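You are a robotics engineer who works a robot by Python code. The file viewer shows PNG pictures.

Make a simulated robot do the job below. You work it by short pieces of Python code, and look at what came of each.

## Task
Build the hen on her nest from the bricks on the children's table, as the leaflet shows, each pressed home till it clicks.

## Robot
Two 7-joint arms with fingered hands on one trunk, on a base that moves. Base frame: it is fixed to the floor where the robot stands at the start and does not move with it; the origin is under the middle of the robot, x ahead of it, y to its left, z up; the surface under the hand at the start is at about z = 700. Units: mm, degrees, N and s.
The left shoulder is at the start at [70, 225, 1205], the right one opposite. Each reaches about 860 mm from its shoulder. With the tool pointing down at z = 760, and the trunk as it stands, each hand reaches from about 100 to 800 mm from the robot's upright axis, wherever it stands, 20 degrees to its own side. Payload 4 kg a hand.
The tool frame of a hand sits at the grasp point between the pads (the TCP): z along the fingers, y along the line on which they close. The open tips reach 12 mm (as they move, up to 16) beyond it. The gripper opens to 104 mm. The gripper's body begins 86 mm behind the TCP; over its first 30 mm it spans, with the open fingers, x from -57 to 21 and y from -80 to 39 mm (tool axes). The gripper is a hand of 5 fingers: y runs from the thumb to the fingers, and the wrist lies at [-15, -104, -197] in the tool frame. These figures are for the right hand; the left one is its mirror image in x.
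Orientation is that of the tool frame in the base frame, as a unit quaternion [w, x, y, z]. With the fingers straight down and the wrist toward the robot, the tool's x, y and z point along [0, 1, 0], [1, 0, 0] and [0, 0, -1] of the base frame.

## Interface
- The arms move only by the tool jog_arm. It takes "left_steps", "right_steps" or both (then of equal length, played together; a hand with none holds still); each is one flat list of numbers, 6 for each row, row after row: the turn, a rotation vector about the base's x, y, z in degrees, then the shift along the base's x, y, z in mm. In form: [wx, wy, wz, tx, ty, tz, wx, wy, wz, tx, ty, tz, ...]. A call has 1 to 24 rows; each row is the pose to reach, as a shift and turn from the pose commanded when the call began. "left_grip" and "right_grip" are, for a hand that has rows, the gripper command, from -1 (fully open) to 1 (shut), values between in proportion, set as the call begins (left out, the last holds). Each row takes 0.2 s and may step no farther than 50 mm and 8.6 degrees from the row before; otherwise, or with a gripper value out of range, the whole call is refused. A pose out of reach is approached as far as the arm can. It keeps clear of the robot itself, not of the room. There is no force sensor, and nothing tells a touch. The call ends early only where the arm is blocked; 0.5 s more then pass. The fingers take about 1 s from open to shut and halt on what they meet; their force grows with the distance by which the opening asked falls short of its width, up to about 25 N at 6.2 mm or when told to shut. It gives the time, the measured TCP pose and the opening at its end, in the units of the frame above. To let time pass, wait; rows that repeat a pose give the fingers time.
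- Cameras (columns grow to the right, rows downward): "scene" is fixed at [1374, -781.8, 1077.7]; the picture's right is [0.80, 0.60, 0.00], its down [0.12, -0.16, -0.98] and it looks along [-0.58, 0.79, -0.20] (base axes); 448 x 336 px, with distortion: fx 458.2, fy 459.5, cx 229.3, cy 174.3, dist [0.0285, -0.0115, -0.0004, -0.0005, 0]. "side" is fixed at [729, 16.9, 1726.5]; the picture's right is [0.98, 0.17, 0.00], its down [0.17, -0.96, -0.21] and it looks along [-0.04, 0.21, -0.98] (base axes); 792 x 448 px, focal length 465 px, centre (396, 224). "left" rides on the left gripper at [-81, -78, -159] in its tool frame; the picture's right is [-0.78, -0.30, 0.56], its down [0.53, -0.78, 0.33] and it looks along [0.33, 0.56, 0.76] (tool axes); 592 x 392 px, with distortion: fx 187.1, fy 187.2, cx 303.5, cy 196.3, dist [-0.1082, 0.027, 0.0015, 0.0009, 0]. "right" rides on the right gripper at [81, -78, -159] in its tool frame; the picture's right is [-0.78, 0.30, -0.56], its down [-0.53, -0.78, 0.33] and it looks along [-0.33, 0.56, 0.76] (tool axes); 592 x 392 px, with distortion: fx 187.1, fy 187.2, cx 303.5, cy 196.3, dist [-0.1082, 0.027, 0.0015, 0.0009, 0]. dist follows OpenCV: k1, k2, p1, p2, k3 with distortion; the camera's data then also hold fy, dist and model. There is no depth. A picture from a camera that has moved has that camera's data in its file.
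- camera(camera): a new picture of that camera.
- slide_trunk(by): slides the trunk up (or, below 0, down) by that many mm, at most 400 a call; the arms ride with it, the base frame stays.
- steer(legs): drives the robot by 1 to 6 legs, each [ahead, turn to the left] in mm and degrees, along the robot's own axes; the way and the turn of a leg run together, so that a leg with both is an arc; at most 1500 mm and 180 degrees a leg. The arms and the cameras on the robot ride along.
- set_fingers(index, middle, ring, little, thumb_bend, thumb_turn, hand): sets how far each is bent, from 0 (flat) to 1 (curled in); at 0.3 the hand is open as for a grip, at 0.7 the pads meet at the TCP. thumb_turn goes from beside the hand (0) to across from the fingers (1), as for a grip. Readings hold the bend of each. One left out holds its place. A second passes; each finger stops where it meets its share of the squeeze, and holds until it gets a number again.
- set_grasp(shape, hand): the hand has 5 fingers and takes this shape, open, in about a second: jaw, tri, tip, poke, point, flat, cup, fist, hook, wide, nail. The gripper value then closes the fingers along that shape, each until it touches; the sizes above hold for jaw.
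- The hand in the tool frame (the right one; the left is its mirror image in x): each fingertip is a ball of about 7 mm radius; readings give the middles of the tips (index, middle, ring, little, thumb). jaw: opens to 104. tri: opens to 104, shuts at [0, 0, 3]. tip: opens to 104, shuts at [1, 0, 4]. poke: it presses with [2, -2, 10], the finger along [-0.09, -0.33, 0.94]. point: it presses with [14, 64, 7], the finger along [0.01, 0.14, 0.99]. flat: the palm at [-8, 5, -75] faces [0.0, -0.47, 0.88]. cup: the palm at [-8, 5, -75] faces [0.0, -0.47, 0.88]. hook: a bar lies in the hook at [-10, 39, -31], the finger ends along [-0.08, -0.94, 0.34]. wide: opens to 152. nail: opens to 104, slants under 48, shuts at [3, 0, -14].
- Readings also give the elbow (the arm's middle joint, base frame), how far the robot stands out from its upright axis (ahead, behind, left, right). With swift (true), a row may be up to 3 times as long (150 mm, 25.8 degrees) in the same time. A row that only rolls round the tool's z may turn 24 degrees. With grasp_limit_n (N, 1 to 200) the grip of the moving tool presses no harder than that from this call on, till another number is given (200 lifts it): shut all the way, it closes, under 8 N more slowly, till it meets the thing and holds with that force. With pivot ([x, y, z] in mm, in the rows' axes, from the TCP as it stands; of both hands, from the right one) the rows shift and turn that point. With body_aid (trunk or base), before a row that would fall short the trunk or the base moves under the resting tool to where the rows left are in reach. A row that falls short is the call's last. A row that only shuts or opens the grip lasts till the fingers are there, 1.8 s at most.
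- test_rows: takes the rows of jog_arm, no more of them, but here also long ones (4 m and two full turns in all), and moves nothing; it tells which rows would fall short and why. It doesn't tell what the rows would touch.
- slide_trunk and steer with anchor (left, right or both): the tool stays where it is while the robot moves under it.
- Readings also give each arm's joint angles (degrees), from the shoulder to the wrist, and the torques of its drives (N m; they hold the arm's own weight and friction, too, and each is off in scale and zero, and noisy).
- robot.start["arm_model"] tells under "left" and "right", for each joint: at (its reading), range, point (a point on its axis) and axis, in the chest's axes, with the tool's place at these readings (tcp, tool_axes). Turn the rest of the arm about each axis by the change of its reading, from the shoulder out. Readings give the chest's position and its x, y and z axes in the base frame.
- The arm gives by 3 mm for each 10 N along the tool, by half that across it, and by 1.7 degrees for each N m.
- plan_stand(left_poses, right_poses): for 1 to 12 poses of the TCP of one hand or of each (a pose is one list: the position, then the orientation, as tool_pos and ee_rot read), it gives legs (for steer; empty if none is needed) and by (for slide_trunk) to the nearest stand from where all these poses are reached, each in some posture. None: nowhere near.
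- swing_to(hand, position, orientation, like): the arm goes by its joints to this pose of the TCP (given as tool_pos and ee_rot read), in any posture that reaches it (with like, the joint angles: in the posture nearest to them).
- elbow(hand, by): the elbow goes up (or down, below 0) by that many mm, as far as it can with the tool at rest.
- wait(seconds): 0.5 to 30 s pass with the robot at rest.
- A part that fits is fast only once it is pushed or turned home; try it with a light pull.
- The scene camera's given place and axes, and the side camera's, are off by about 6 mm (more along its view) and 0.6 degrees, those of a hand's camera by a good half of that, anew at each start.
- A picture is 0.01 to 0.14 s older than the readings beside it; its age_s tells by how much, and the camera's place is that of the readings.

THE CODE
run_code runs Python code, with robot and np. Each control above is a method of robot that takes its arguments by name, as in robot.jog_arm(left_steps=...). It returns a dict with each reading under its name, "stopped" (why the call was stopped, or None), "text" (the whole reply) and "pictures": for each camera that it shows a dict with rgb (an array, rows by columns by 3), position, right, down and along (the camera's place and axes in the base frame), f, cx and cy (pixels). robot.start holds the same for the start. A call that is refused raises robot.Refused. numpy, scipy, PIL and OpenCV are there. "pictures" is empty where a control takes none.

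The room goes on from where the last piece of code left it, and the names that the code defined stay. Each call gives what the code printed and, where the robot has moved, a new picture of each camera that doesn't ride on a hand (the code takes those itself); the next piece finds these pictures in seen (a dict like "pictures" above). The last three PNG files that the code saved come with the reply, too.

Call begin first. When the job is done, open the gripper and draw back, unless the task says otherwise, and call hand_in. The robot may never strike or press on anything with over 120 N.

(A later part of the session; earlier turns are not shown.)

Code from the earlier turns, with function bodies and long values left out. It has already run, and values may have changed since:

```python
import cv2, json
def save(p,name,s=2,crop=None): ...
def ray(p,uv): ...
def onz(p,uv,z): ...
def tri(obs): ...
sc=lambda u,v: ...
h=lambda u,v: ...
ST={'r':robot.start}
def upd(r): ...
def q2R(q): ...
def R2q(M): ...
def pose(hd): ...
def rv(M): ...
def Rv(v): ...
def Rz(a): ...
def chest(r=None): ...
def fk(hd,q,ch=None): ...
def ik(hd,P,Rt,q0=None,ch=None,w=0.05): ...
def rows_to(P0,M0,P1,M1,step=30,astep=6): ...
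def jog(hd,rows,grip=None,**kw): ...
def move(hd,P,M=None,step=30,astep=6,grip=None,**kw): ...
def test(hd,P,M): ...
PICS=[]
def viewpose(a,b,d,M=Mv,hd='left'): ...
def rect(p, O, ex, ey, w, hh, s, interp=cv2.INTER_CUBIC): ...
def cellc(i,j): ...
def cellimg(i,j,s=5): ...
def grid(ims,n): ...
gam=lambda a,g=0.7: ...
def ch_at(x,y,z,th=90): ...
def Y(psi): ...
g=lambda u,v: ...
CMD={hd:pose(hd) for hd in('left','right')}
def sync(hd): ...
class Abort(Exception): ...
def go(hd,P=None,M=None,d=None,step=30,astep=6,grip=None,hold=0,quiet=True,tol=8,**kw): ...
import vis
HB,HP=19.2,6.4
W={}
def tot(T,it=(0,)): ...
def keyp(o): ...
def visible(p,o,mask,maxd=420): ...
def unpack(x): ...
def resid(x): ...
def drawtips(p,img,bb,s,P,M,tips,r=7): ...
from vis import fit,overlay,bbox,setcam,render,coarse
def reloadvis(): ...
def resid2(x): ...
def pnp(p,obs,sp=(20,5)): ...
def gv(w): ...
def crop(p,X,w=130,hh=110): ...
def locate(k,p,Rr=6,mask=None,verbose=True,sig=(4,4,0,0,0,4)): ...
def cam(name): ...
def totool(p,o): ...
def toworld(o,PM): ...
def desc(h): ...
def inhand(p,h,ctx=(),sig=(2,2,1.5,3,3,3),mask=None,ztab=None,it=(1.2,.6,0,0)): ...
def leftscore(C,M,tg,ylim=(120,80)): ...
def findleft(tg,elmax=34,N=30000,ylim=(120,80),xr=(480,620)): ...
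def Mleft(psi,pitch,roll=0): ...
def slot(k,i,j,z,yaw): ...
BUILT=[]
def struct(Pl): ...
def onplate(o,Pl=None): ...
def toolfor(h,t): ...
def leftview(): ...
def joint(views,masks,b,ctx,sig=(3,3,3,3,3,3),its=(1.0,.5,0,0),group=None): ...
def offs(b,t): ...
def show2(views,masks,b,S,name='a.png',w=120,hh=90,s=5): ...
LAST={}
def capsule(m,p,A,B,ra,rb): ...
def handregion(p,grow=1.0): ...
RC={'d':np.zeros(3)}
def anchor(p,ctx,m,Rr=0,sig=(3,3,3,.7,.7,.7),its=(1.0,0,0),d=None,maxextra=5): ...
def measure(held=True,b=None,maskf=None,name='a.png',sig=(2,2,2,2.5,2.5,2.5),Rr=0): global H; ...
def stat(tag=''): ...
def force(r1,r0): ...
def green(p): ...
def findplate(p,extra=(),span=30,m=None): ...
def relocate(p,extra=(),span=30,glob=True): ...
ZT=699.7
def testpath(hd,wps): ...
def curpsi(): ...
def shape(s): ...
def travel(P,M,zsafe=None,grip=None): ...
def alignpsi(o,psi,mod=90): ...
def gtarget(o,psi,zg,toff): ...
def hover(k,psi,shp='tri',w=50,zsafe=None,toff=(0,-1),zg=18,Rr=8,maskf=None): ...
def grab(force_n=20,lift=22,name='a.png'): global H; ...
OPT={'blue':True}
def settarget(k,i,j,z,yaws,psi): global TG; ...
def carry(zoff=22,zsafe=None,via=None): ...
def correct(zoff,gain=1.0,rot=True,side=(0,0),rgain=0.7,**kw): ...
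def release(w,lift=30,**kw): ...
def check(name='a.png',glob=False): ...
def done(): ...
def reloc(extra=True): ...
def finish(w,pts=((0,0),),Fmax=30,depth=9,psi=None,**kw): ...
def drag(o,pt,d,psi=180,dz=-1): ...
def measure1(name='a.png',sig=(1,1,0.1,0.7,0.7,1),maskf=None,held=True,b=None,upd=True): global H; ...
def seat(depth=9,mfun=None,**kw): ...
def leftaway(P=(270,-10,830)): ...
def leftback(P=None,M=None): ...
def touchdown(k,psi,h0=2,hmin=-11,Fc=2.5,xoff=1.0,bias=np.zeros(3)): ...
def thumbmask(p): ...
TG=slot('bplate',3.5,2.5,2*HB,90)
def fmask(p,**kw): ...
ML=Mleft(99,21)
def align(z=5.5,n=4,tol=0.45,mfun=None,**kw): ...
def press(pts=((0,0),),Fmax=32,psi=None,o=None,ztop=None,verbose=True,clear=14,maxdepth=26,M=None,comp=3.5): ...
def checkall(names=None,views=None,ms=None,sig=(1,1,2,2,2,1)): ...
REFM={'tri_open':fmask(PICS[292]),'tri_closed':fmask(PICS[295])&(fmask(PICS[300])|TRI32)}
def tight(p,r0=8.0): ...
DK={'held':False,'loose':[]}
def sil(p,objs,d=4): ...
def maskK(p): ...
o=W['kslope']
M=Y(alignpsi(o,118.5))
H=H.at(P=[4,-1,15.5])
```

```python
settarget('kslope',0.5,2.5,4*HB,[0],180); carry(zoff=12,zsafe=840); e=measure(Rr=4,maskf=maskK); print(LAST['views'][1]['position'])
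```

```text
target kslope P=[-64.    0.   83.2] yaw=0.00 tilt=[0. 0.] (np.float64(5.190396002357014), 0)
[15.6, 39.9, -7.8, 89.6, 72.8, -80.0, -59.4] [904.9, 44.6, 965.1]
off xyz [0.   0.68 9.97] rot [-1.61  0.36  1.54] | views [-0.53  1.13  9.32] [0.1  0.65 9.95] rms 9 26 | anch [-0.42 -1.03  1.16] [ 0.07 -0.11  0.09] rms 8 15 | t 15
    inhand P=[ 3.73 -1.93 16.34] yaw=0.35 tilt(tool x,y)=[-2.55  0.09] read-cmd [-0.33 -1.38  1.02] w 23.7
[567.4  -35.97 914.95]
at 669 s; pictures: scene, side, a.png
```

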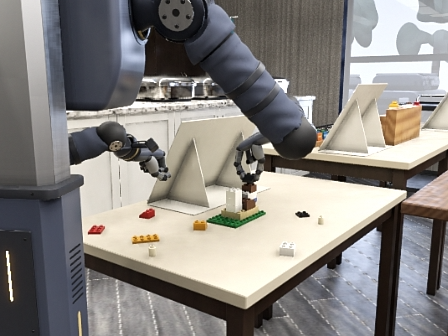

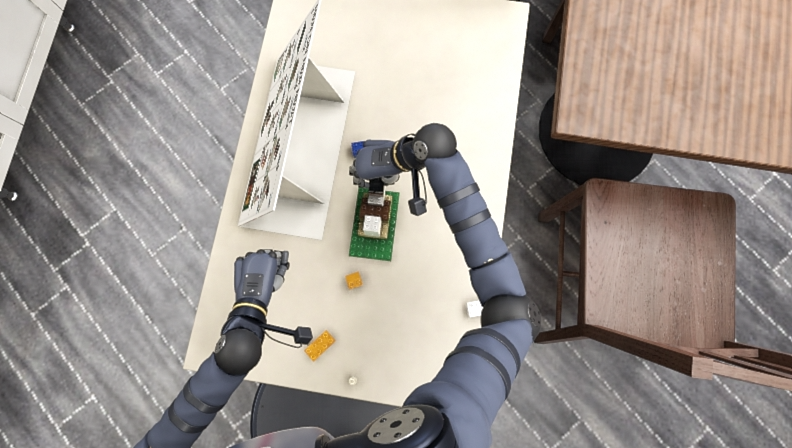

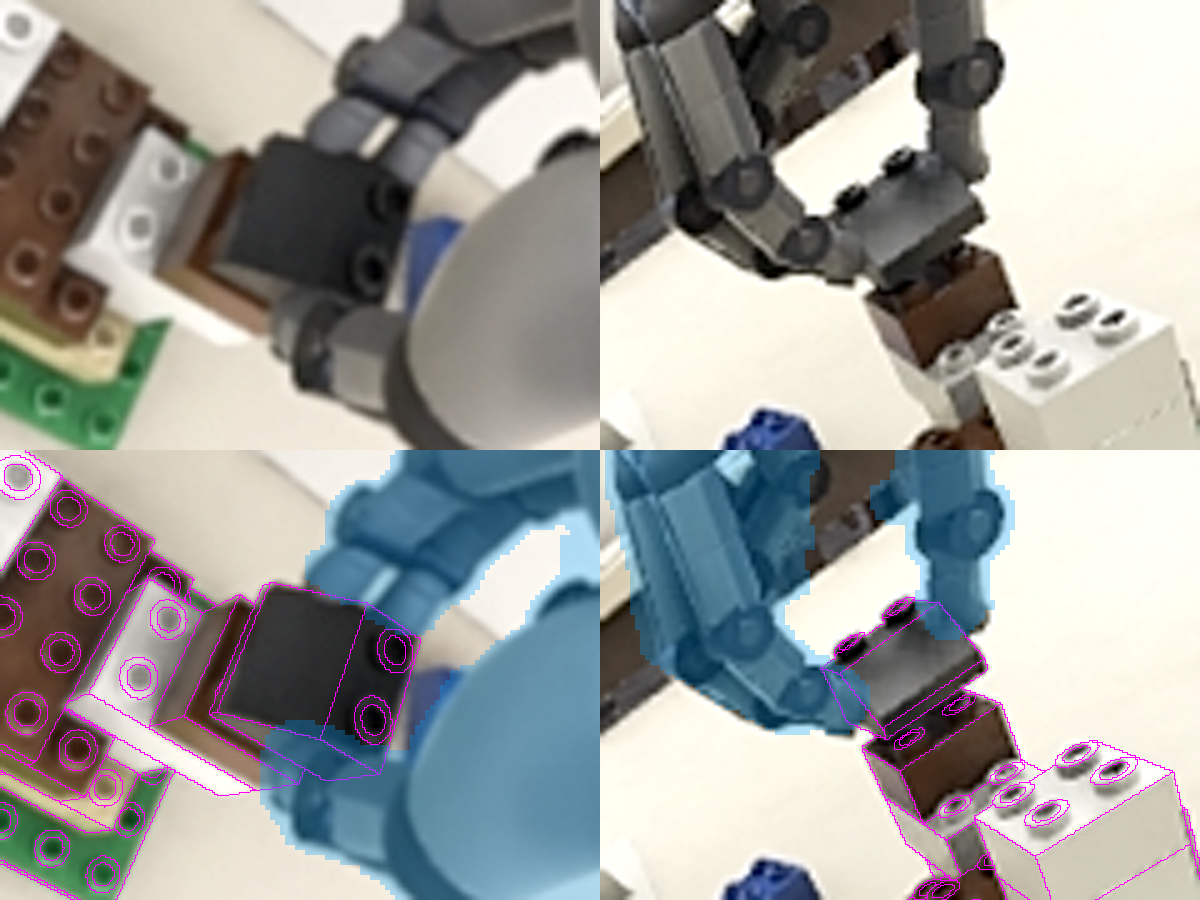

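```python
print(align(maskf=maskK))
```

```text
off xyz [ 0.08 -0.02  6.46] rot [-5.6  -1.43  1.09] | views [-0.87  0.94  4.75] [-0.11  0.64  6.43] rms 10 22 | anch [ 0.09 -0.58  1.15] [-0.05  0.05  0.04] rms 8 14 | t 10
    inhand P=[ 4.54 -2.45 15.37] yaw=-0.18 tilt(tool x,y)=[-7.65  1.07] read-cmd [-0.42  0.31  0.64] w 23.7
off xyz [ 0.17 -1.6   6.11] rot [-2.12  0.99 -0.68] | views [ 0.12 -1.31  6.06] [ 0.15 -0.89  5.87] rms 9 28 | anch [-0.85 -0.12  0.54] [-0.24  0.06 -0.05] rms 7 15 | t 15
    inhand P=[ 4.68 -1.87 16.13] yaw=0.73 tilt(tool x,y)=[-8.21 -0.06] read-cmd [-1.19 -0.66  1.53] w 23.7
off xyz [ 0.21 -1.08  5.62] rot [-2.73 -0.34 -0.11] | views [ 0.06 -0.79  5.4 ] [ 0.1  -0.74  5.54] rms 10 25 | anch [-0.46  1.24  0.47] [-0.16  1.08  0.09] rms 7 15 | t 17
    inhand P=[ 5.04 -1.97 15.8 ] yaw=0.72 tilt(tool x,y)=[-10.1    0.29] read-cmd [-0.21  0.34  1.  ] w 23.7
off xyz [ 0.13 -1.09  5.31] rot [-0.74  0.23  0.52] | views [ 0.04 -0.81  5.25] [ 0.19 -0.35  5.03] rms 11 28 | anch [-0.77  2.19  0.68] [-0.    0.76  0.07] rms 7 15 | t 17
    inhand P=[ 5.18 -1.94 15.66] yaw=0.65 tilt(tool x,y)=[-10.12  -0.35] read-cmd [0.25 0.74 0.82] w 23.7
False
at 672 s; pictures: scene, side, a.png
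```

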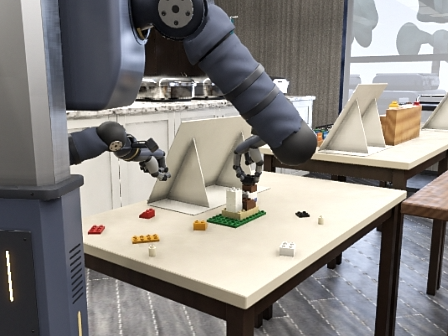

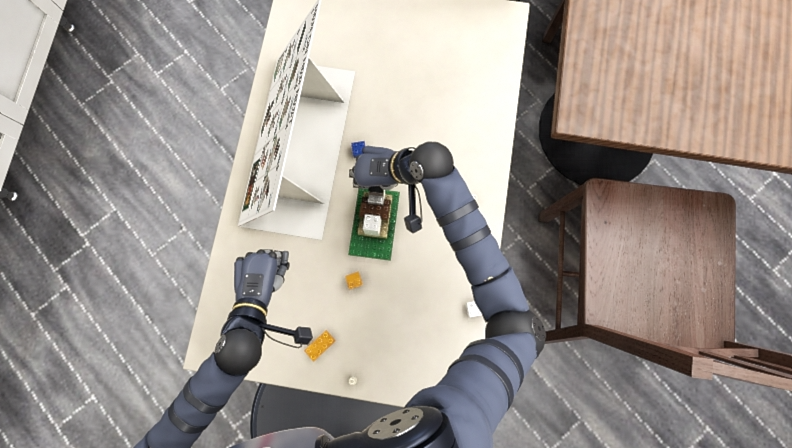

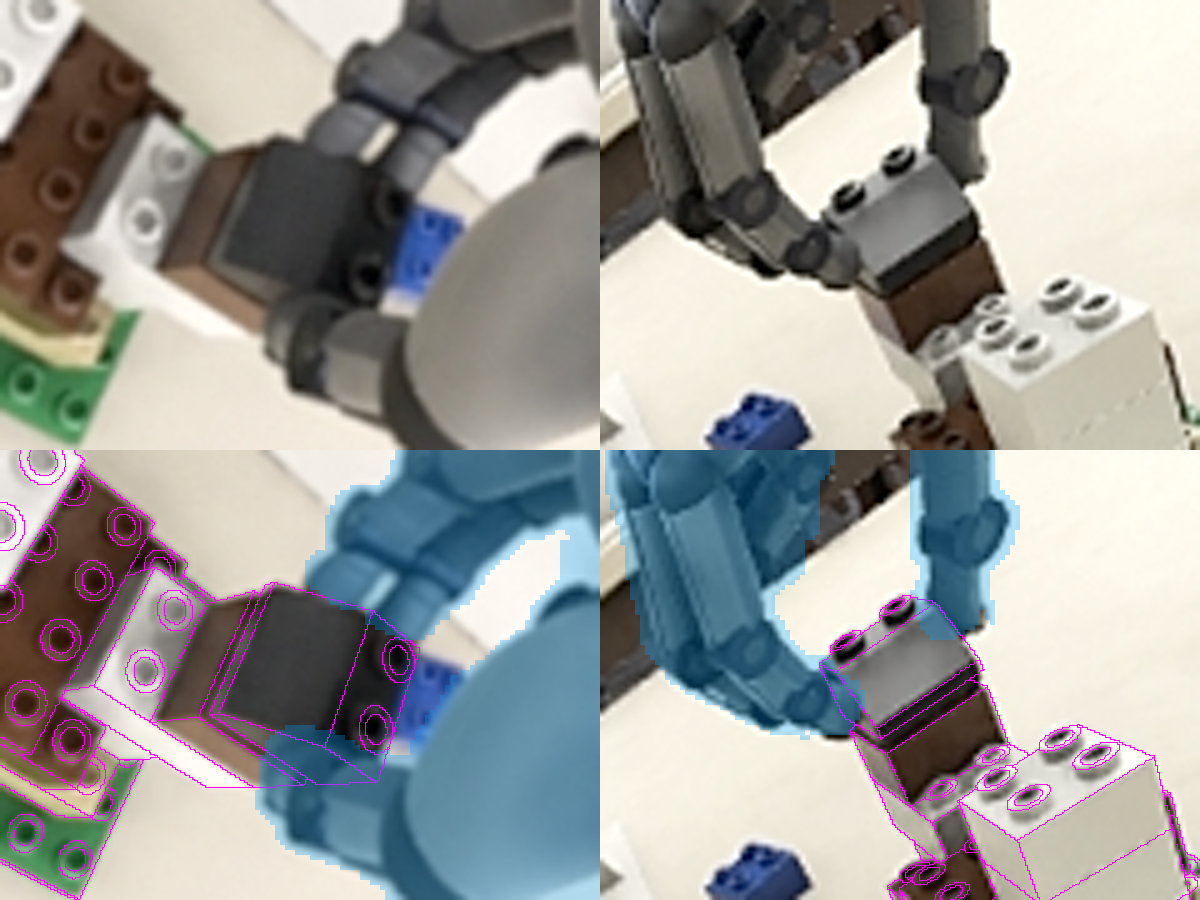

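```python
print('tool tilt',rv(CMD['right'][1]@Y(curpsi()).T))
go('right',d=[0,0,10],step=3)
H0=H.at(P=[4.2,-1.85,15.8],R=Rx(180)) if 'Rx' in globals() else H.at(P=[4.2,-1.85,15.8],R=np.diag([1.,-1,-1]))
H=H0; P,M=toolfor(H,onplate(TG)); go('right',P+RC['d']+[0,0,26],M,step=8)
e=measure(maskf=maskK,Rr=3)
ids=[p['id'] for p in PICS[-16:] if p['name']=='right']; print(ids)
save(np.hstack([PICS[i]['rgb'][190:260,255:325] for i in ids[1:]]),'b.png',3)
```

```text
tool tilt [9.05 0.32 0.02]
off xyz [-0.81  1.05 25.48] rot [-0.9   0.41 -1.19] | views [-0.91  1.06 25.71] [-0.39  0.79 25.34] rms 9 31 | anch [-1.02  2.17  0.94] [-0.1   0.17  0.04] rms 8 14 | t 11
    inhand P=[ 3.65 -1.9  16.26] yaw=1.62 tilt(tool x,y)=[-1.18 -0.25] read-cmd [-0.89  0.42 -0.1 ] w 23.6
[309, 310, 311, 312, 313, 315, 317, 319, 321, 323]
at 674 s; pictures: scene, side, a.png, b.png
```

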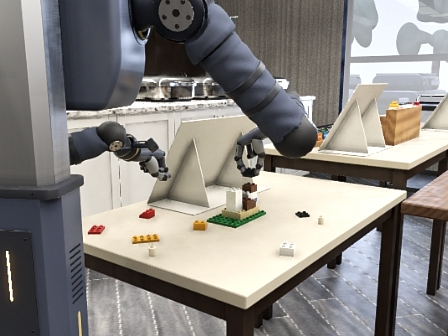

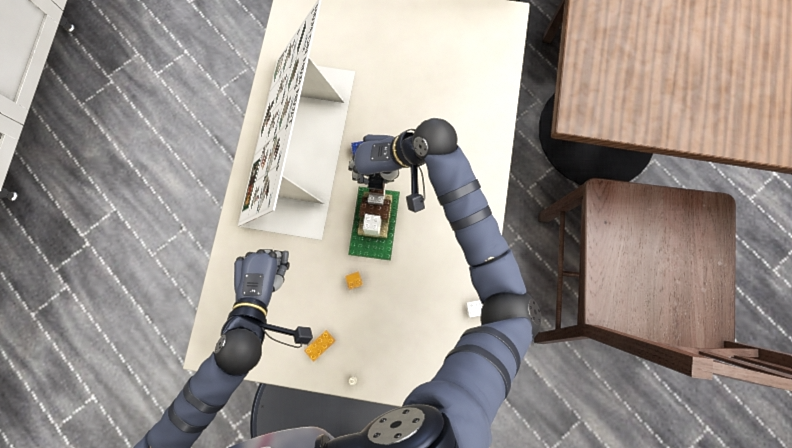

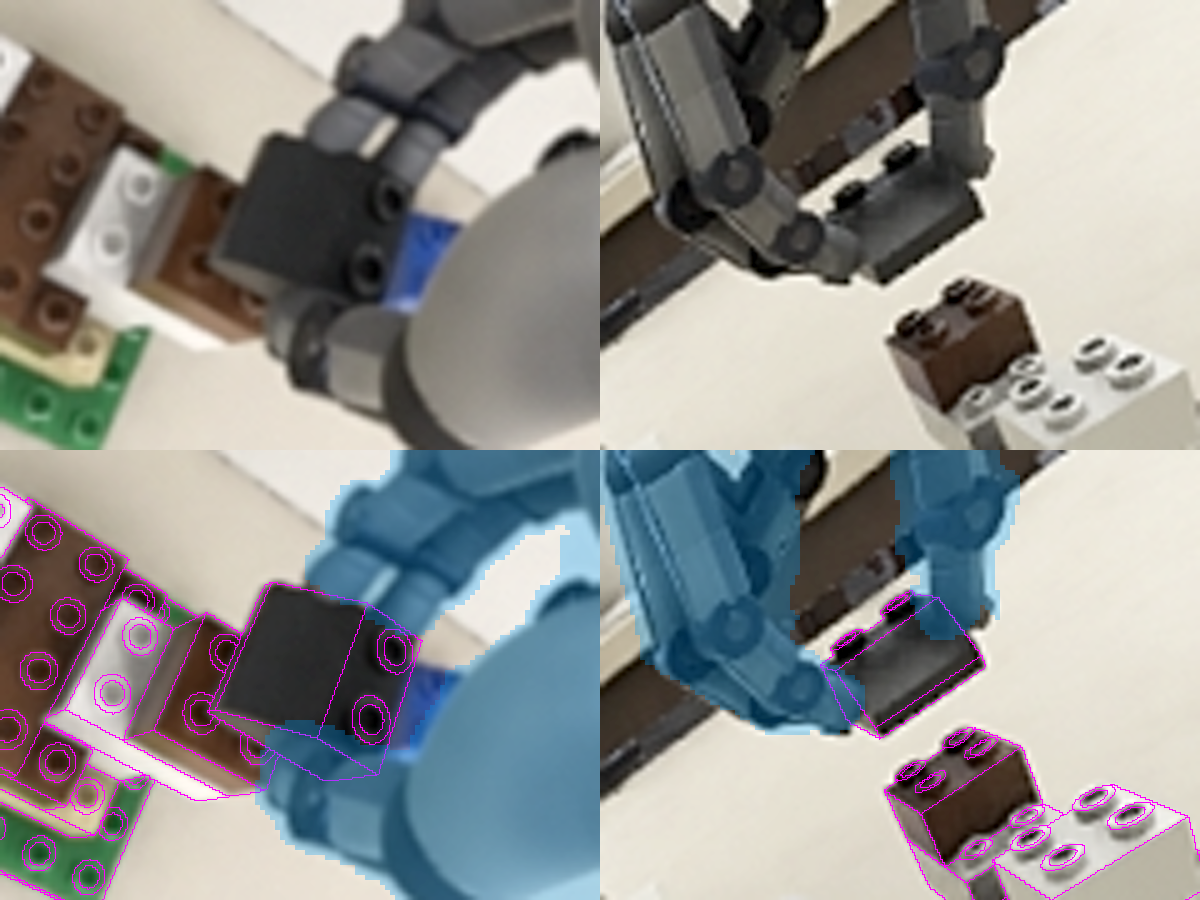

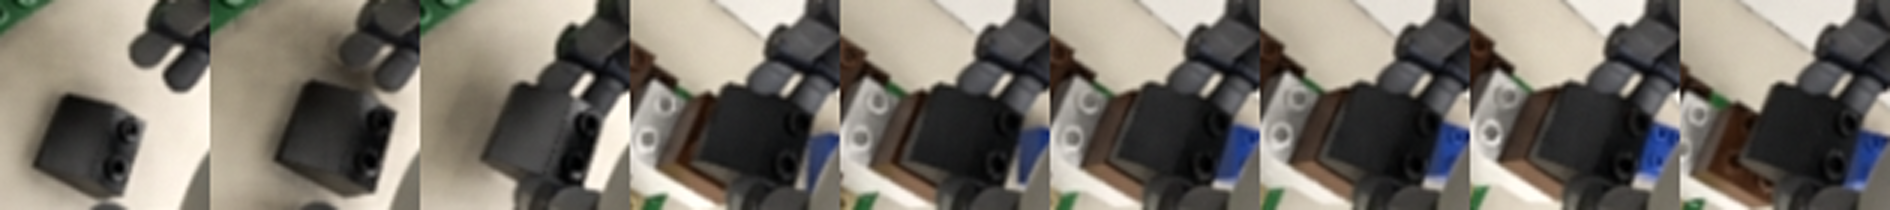

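```python
qr,ql=LAST['views']; b=LAST['b']; S=struct(W['plate']); t=onplate(TG)
for lip in (2.5,3.4,4.5,5.5,6.4):
    vis.G['lip']=lip
    bb_,fs,sd=joint([qr,ql],LAST['ms'],b,S,(1,1,1,1.5,1.5,1.5),its=(0.6,0,0))
    f0=[fit(PICS[i],[W['kslope']],sig=(2,2,0,0,0,2),ztab=ZT,mask=REFM['tri_open'],iters=(.6,0,0)) for i in (309,310)]
    print(lip,'cost',[round(f['cost'],4) for f in fs+f0],offs(bb_,t),desc(totool(qr,bb_)))
vis.G['lip']=3.4
save(np.hstack([np.vstack(overlay(p,[b],crop(p,b.P+[0,0,8],50,44),12,gamma=0.55)) for p in (qr,ql)]),'a.png',1)
```

```text
2.5 cost [0.1859, 0.7403, 0.2374, 0.2109] [-0.85  0.93 25.55 -1.1   0.37 -1.51] inhand P=[ 3.77 -1.85 16.19] yaw=1.94 tilt(tool x,y)=[-1.39 -0.22]
3.4 cost [0.1807, 0.7182, 0.2359, 0.2057] [-0.75  1.02 25.5  -0.88  0.31 -1.38] inhand P=[ 3.69 -1.95 16.24] yaw=1.81 tilt(tool x,y)=[-1.17 -0.14]
4.5 cost [0.1735, 0.6797, 0.237, 0.2064] [-0.69  1.22 25.35 -0.87  0.15 -1.11] inhand P=[ 3.5  -2.03 16.39] yaw=1.55 tilt(tool x,y)=[-1.17  0.02]
5.5 cost [0.1677, 0.6365, 0.2376, 0.2124] [-0.63  1.38 25.25 -0.68 -0.03 -0.94] inhand P=[ 3.33 -2.1  16.49] yaw=1.38 tilt(tool x,y)=[-1.    0.22]
6.4 cost [0.1726, 0.5935, 0.2425, 0.2178] [-0.54  1.41 25.21 -0.63 -0.05 -0.99] inhand P=[ 3.32 -2.19 16.53] yaw=1.42 tilt(tool x,y)=[-0.95  0.24]
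at 674 s; pictures: a.png
```

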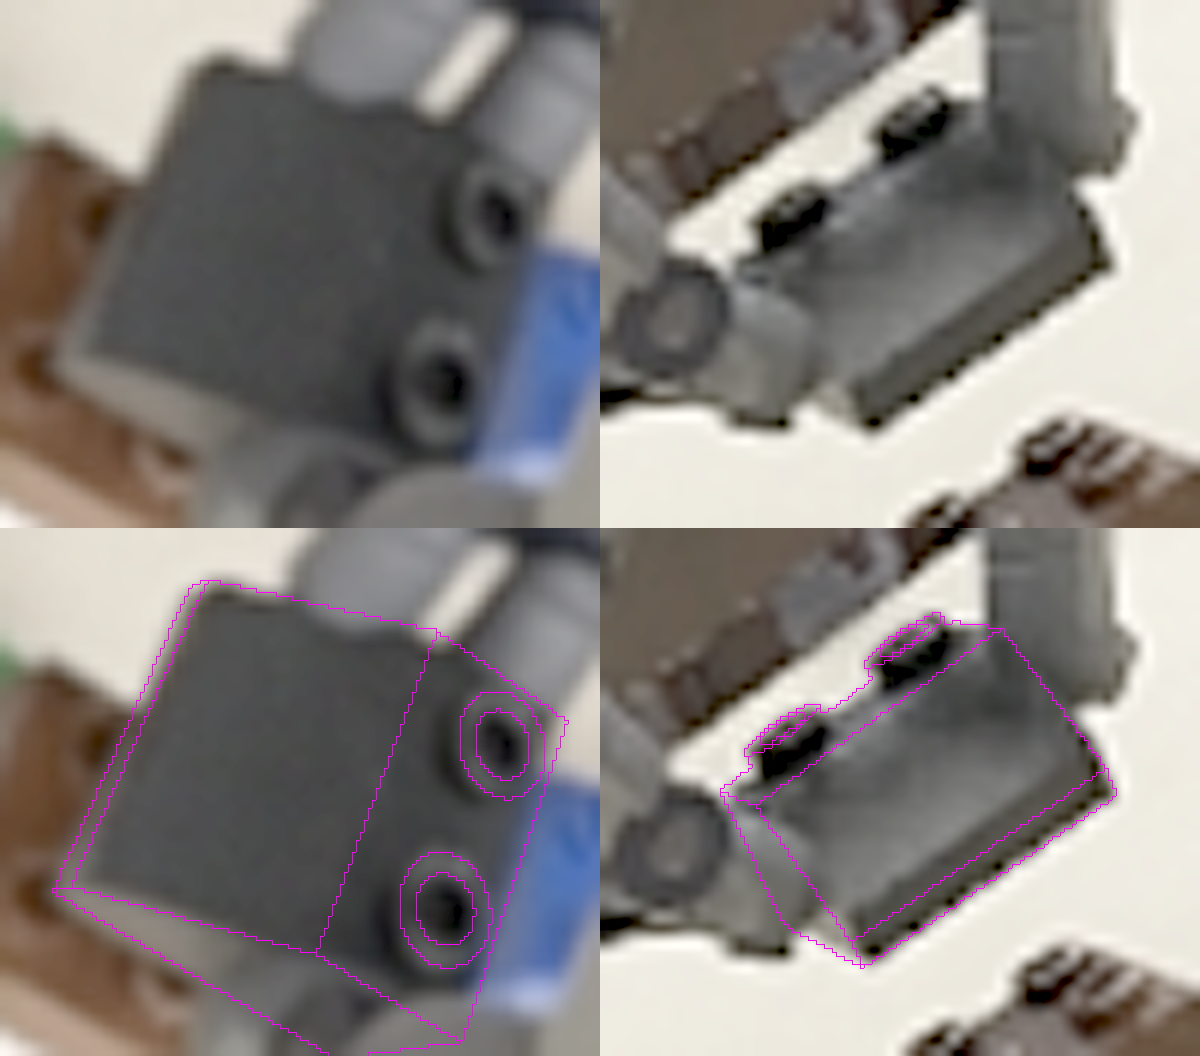

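```python
vis.G['lip']=6.0
def lin(p,g=2.0):
    q=dict(p); q['rgb']=(255*(p['rgb']/255.)**g).astype(np.float32); return q
for g in (1,1.5,2.2):
    bb_,fs,sd=joint([lin(qr,g),lin(ql,g)],LAST['ms'],b,S,(1,1,1,1.5,1.5,1.5),its=(0.6,0,0))
    f0=[fit(lin(PICS[i],g),[W['kslope']],sig=(2,2,0,0,0,2),ztab=ZT,mask=REFM['tri_open'],iters=(.6,0,0)) for i in (309,310)]
    print(g,'rms',[round(f['rms'],1) for f in fs+f0],offs(bb_,t),desc(totool(qr,bb_)),[offs(f['objs'][0],t)[:3] for f in fs],f0[1]['objs'][0])
save(np.hstack([np.vstack(overlay(p,[bb_],crop(p,b.P+[0,0,8],50,44),12,gamma=0.55)) for p in (qr,ql)]),'a.png',1)
```

```text
1 rms [9.1, 30.7, 9.0, 8.1] [-0.56  1.37 25.25 -0.66 -0.07 -1.  ] inhand P=[ 3.35 -2.17 16.49] yaw=1.43 tilt(tool x,y)=[-0.98  0.25] [array([-0.7 ,  1.5 , 25.27]), array([-0.39,  1.3 , 25.13])] kslope P=[740.22 226.91 699.7 ] yaw=-151.51 tilt=[0. 0.]
1.5 rms [8.2, 31.8, 7.9, 6.4] [-0.83  1.4  25.4   0.04  0.36 -0.21] inhand P=[ 3.31 -1.9  16.35] yaw=0.64 tilt(tool x,y)=[-0.26 -0.13] [array([-0.87,  1.46, 25.68]), array([-0.43,  1.07, 25.26])] kslope P=[740.24 227.05 699.7 ] yaw=-151.70 tilt=[0. 0.]
2.2 rms [7.0, 30.7, 6.7, 5.4] [-0.98  1.28 25.58  0.78  0.34  0.25] inhand P=[ 3.42 -1.74 16.16] yaw=0.18 tilt(tool x,y)=[ 0.48 -0.07] [array([-0.72,  1.16, 26.69]), array([-0.43,  0.92, 25.36])] kslope P=[740.32 227.19 699.7 ] yaw=-151.68 tilt=[0. 0.]
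at 674 s; pictures: a.png
```

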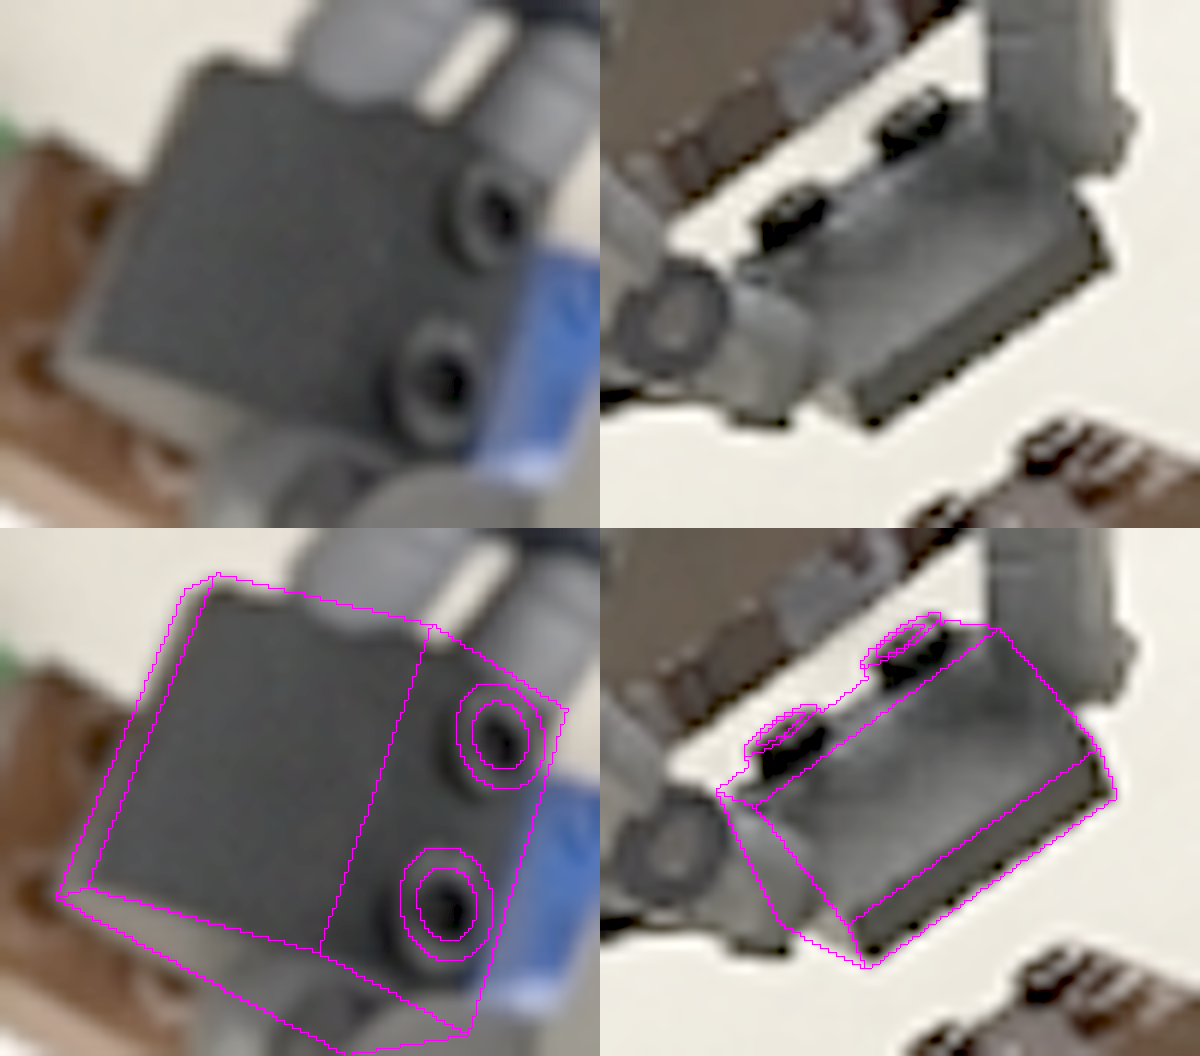

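```python
bb_,fs,sd=joint([lin(qr,1.5),lin(ql,1.5)],LAST['ms'],b,S,(1,1,1,1.5,1.5,1.5),its=(0.6,0,0)); H=totool(qr,bb_); HK=H; LAST['b']=bb_; LAST['e']=offs(bb_,t)
def mfix(**kw):
    global H
    H=HK; e=measure(sig=kw.pop('sig',(.5,.5,.5,.3,.3,.4)),maskf=maskK,**kw); return e
correct(10); mfix(name=None); print(align(mfun=mfix))
```

```text
off xyz [ 0.01 -0.65  9.93] rot [-0.09  0.36 -0.76] | views [-0.03 -0.63  9.8 ] [-0.02 -0.55  9.98] rms 9 23 | anch [-0.55  2.39  0.81] [-0.02  0.01 -0.04] rms 8 13 | t 10
    inhand P=[ 3.53 -2.09 16.64] yaw=1.13 tilt(tool x,y)=[-0.53 -0.02] read-cmd [-0.84  0.41  0.2 ] w 23.6
off xyz [-0.14  0.19  4.94] rot [-0.5  0.1 -0.5] | views [-0.21  0.25  4.71] [-0.22  0.32  5.06] rms 9 22 | anch [-1.2   2.35  0.86] [-0.04 -0.15  0.24] rms 8 13 | t 13
    inhand P=[ 3.47 -2.12 16.68] yaw=1.45 tilt(tool x,y)=[-0.46 -0.03] read-cmd [-1.73  0.96 -0.27] w 24.2
True
at 676 s; pictures: scene, side, a.png
```

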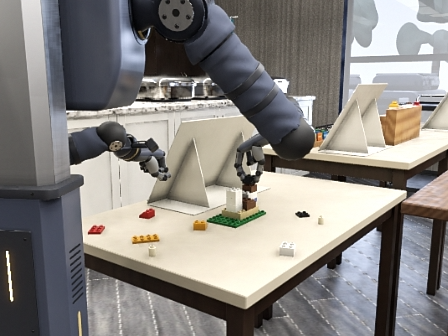

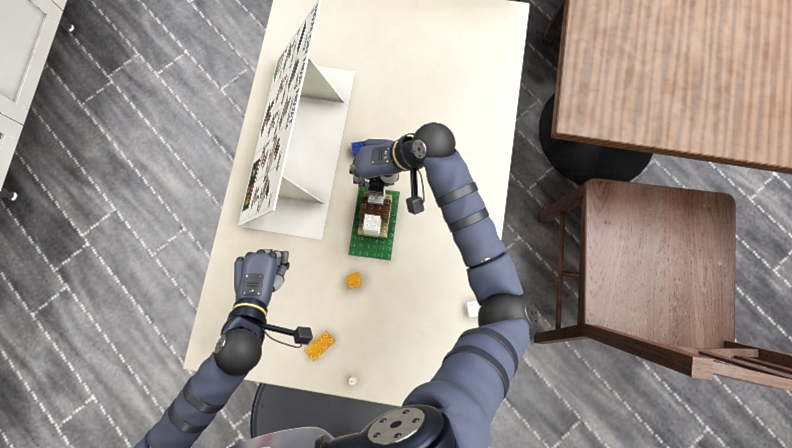

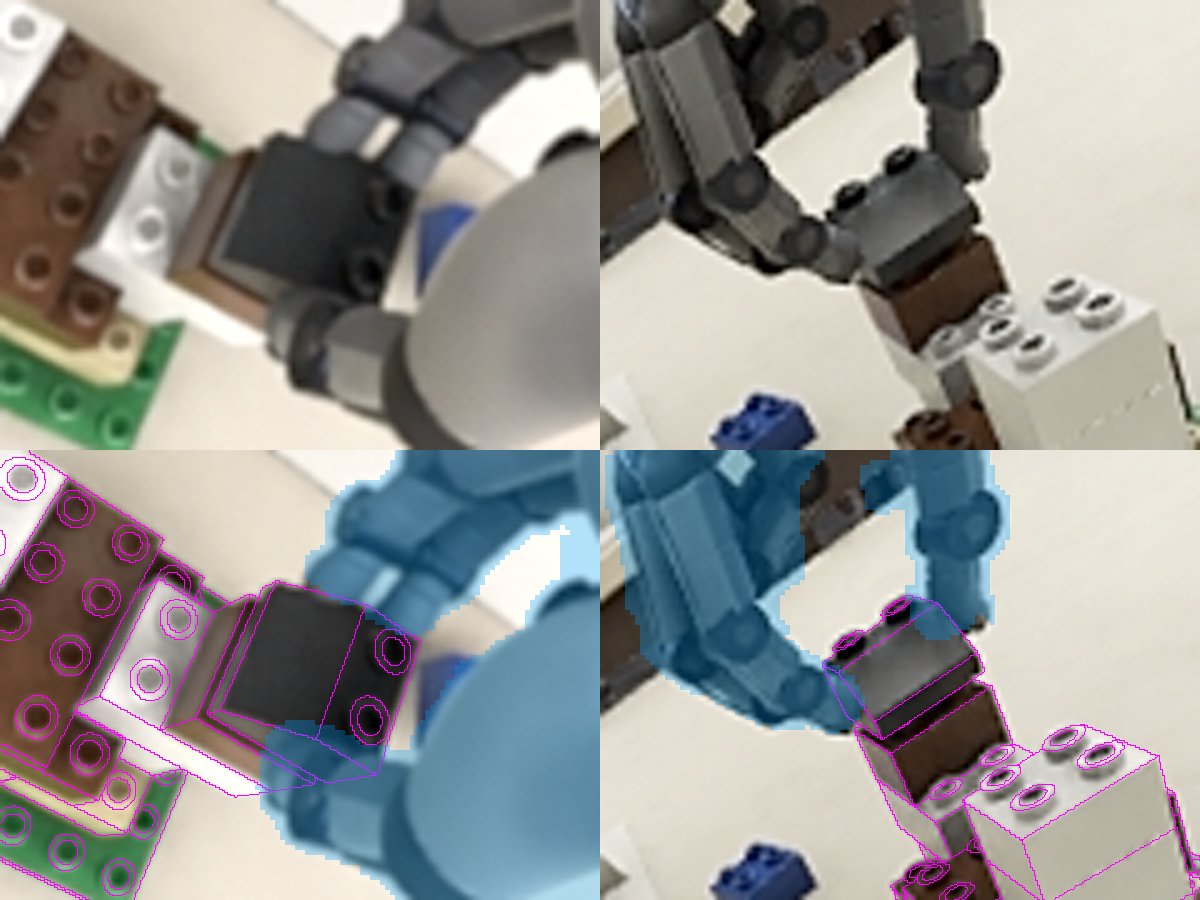

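```python
DK['tg']=True
e=seat(8,mfun=mfix,sig=(1,1,1,1,1,1))
```

```text
seat F [ 1.8  -0.06 11.29] err [-1.43  0.76  6.07]
off xyz [ 0.11 -0.44  0.1 ] rot [-1.78 -0.87 -0.23] | views [-0.13 -0.13 -0.41] [0.06 0.13 0.09] rms 8 21 | anch [-0.64  2.32  0.23] [ 0.21  0.35 -0.11] rms 8 14 | t 13
    inhand P=[ 3.81 -2.96 15.74] yaw=1.33 tilt(tool x,y)=[-1.9  0.7] read-cmd [-1.43  0.76  1.9 ] w 24.2
at 678 s; pictures: scene, side, a.png
```

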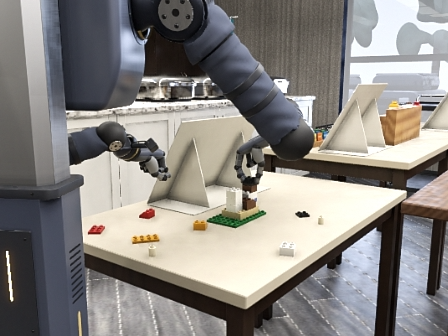

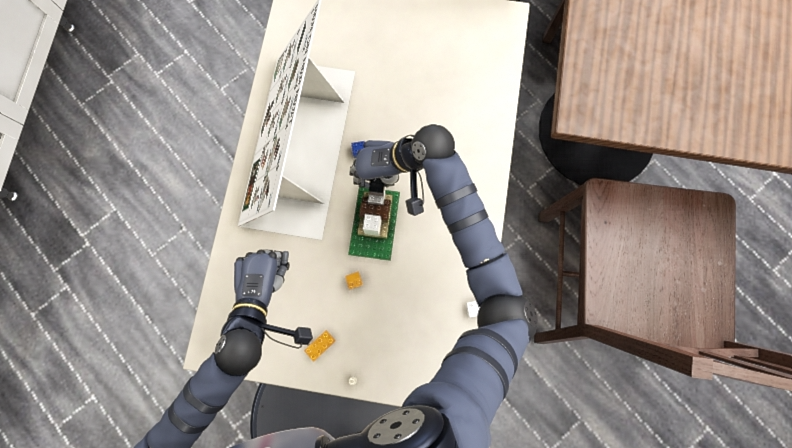

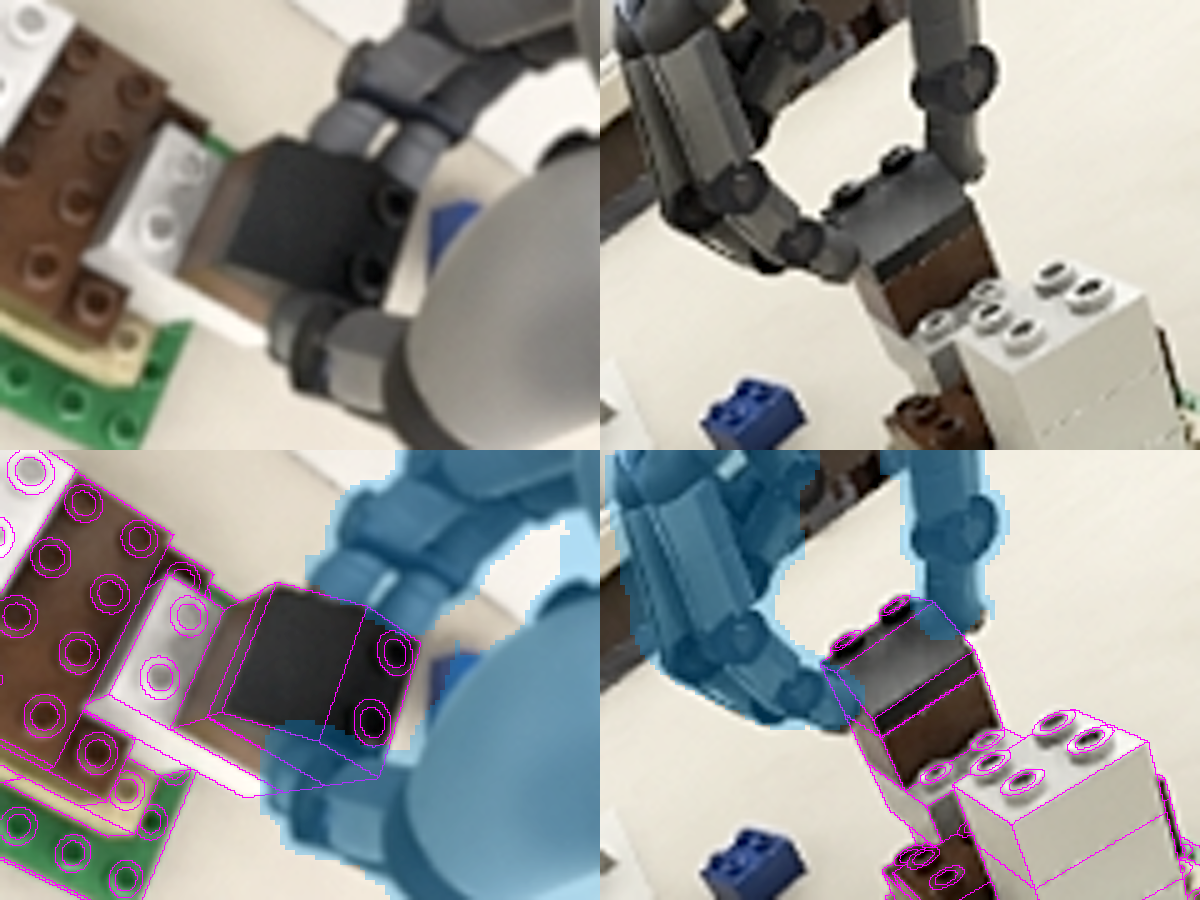

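```python
go('right',d=[0,0,-6],step=2,tol=25); print(force(ST['r'],PICS[-4]['st'])); go('right',d=[0,0,6.5],step=2,tol=25)
DK['held']=False
e=release(44,lift=40,maskf=maskK,sig=(1,1,1.5,1.5,1.5,1.5))
```

```text
[ 2.84 -1.22 14.82]
off xyz [ 0.13  0.19 -0.49] rot [-1.47 -0.15 -0.12] | views [ 0.02  0.21 -1.22] [ 0.04  0.64 -0.33] rms 9 11 | anch [-1.75  2.06  0.7 ] [ 0.05 -0.31 -0.08] rms 8 14 | t 13
at 684 s; pictures: scene, side, a.png
```

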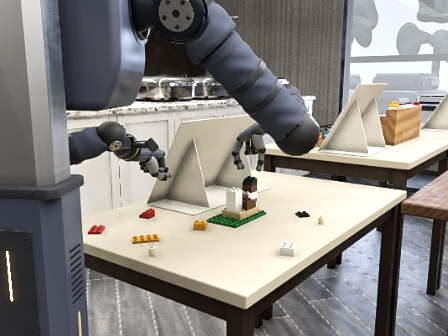

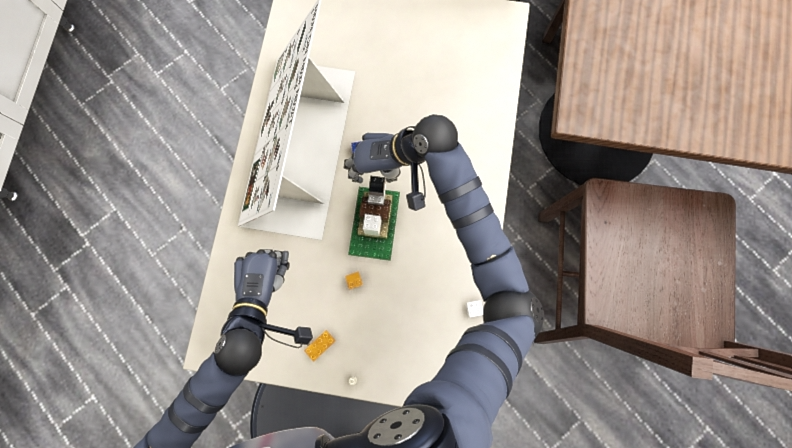

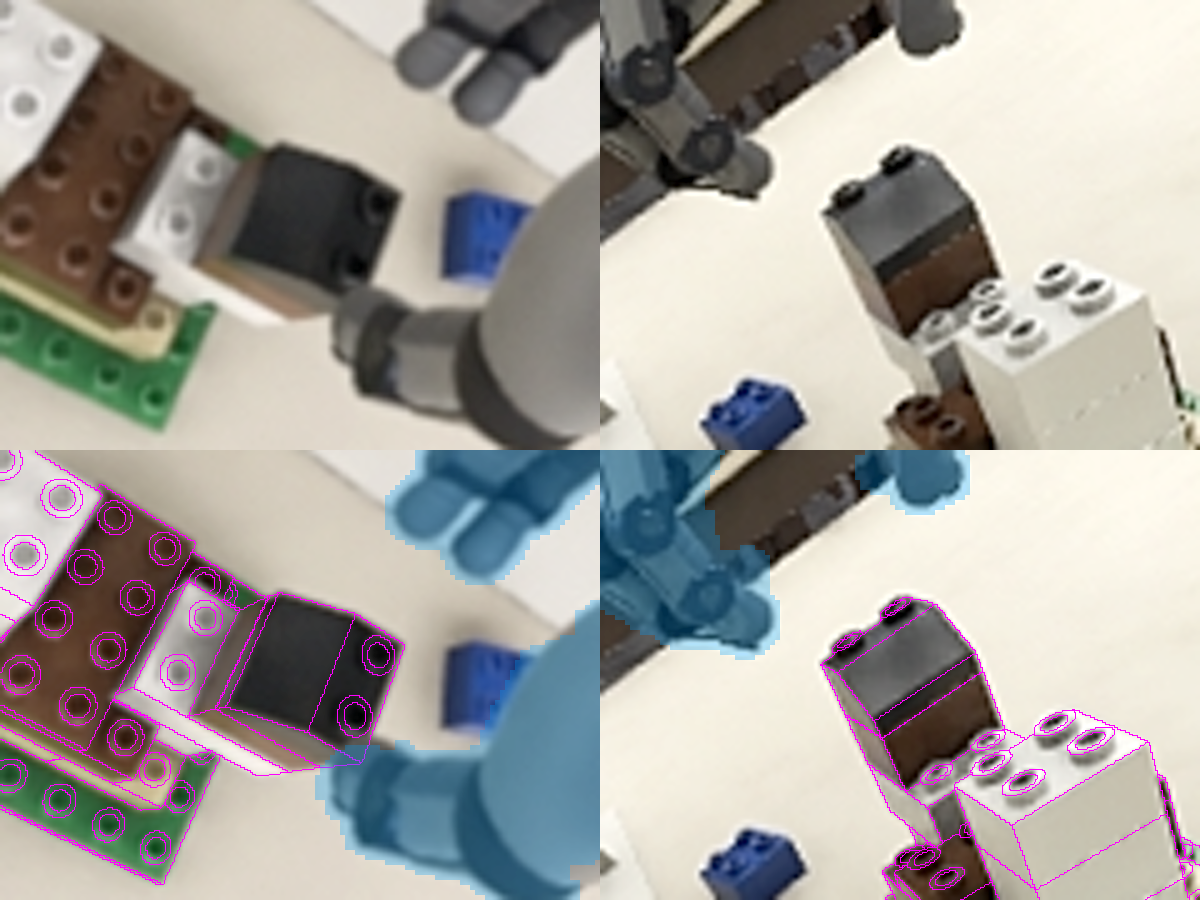

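```python
done(); DK['tg']=False
img=relocate(cam('right'),glob=False)
go('right',[640,200,860],Y(180))
print(ST['r']['right_joint angles'], CMD['left'][0], ST['r']['left_elbow'])
print(testpath('left',[(np.array([448,65,840.]),ML),(np.array([170,-60,860.]),ML)]))
def rng(P,psis):
    for ps in psis:
        r=testpath('right',[(np.array([P[0],P[1],860.]),Y((180+ps)/2)),(np.array([P[0],P[1],860.]),Y(ps)),(np.array([P[0],P[1],712.]),Y(ps))]); print(P,ps,r[0][:170], '|', ' '.join(r[1:])[:150])
leftaway((170,-60,860))
rng((421,-98),[219,129]); rng((617,80),[30,45,210,230]); rng((430,67),[102,260,282])
print({k:robot.start['arm_model']['right'][k] for k in robot.start['arm_model']['right'] if k!='joints'} if 0 else [j['range'] for j in robot.start['arm_model']['right']['joints']])
```

```text
['tanA', 'tanB', 'tanC', 'w22a', 'w24', 'b13a', 'b13b', 'bplate', 'w23', 'w22b', 'b22', 'w22c', 'kslope']
plate plate P=[637.07 214.97 699.02] yaw=-87.51 tilt=[0. 0.] moved [-1.82  2.08  0.9 ] coarse err [-1.82  2.08  0.9   0.    0.   -0.6 ] rms 7.9
[1.9, 43.4, 0.6, 114.2, 71.4, -81.3, -40.7] [468.  85. 797.] [331.8, -345.4, 876.5]
['every row is in reach']
(421, -98) 219 every row is in reach | 
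(421, -98) 129 right hand would fall short: row 2, 3 (row 2: the arm would meet the robot's body; short by 0.0 mm and 8.0 degrees; another posture of the arm reaches the last pose; with | 
(617, 80) 30 right hand would fall short: row 2, 3, 4, 5 (row 2: joint 4 at its end (1 is at the shoulder); short by 31.0 mm and 19.0 degrees; another posture of the arm reaches the l | 
(617, 80) 45 right hand would fall short: row 2, 3, 4 (row 2: joint 4 at its end (1 is at the shoulder); short by 29.0 mm and 15.0 degrees; another posture of the arm reaches the last | 
(617, 80) 210 every row is in reach | 
(617, 80) 230 every row is in reach | 
(430, 67) 102 every row is in reach | 
(430, 67) 260 every row is in reach | 
(430, 67) 282 every row is in reach | 
Traceback (most recent call last):
  File "code117", line 11, in <module>
    print({k:robot.start['arm_model']['right'][k] for k in robot.start['arm_model']['right'] if k!='joints'} if 0 else [j['range'] for j in robot.start['arm_model']['right']['joints']])
                                                                                                                                            ~~~~~~~~~~~~~~~~~~~~~~~~~~~~~~~~~^^^^^^^^^^
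KeyError: 'joints'
at 688 s; pictures: scene, side
```

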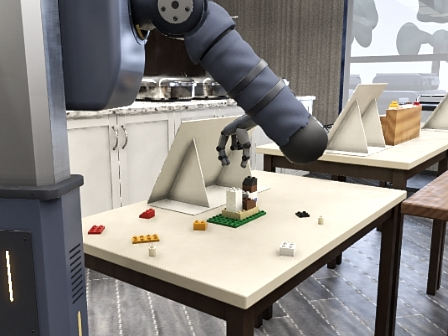

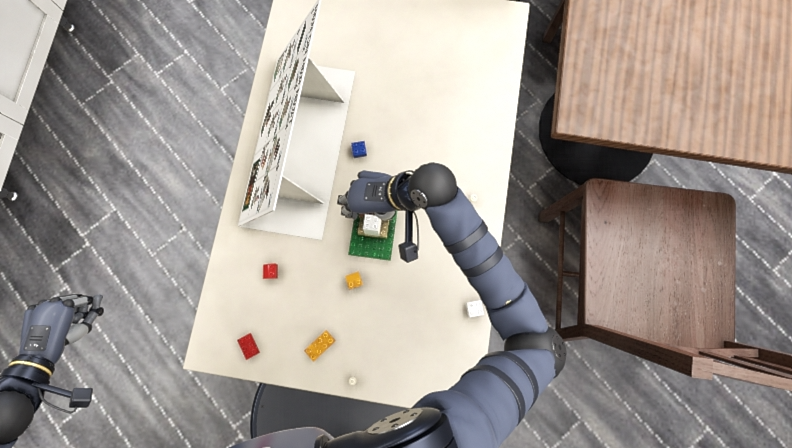

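```python
go('right',[520,30,860],Y(200)); print(ST['r']['right_joint angles'],ST['r']['right_elbow'])
OPT['thumb']=True
hover('rplate',219,shp='nail',w=43,zsafe=830,toff=(1,0),Rr=10); print(ST['r']['right_elbow'],ST['r']['right_fingertips'],ST['r']['right_width'])
```

```text
[7.9, 30.2, -25.7, 130.7, 55.7, -87.7, -30.4] [873.5, -7.0, 921.8]
locate rplate P=[423.77 -98.33 699.7 ] yaw=-51.29 tilt=[0. 0.] moved [ 2.6  -0.41  0.  ] -0.06 rms 5.6
locate rplate P=[423.34 -98.49 699.7 ] yaw=-50.95 tilt=[0. 0.] moved [-0.43 -0.17  0.  ] 0.34 rms 6.1
inhand P=[ 0.61  0.22 39.48] yaw=-0.19 tilt(tool x,y)=[0.14 0.29] [7.7, 14.9, -51.4, 110.0, 41.5, -75.6, -44.3]
[801.3, -51.0, 888.0] [[1.2, 27.9, -14.0], [-9.3, -4.3, -46.9], [-25.1, -7.1, -56.1], [-35.6, -7.9, -62.2], [1.5, -29.2, -15.3]] 42.1
at 695 s; pictures: scene, side, a.png
```

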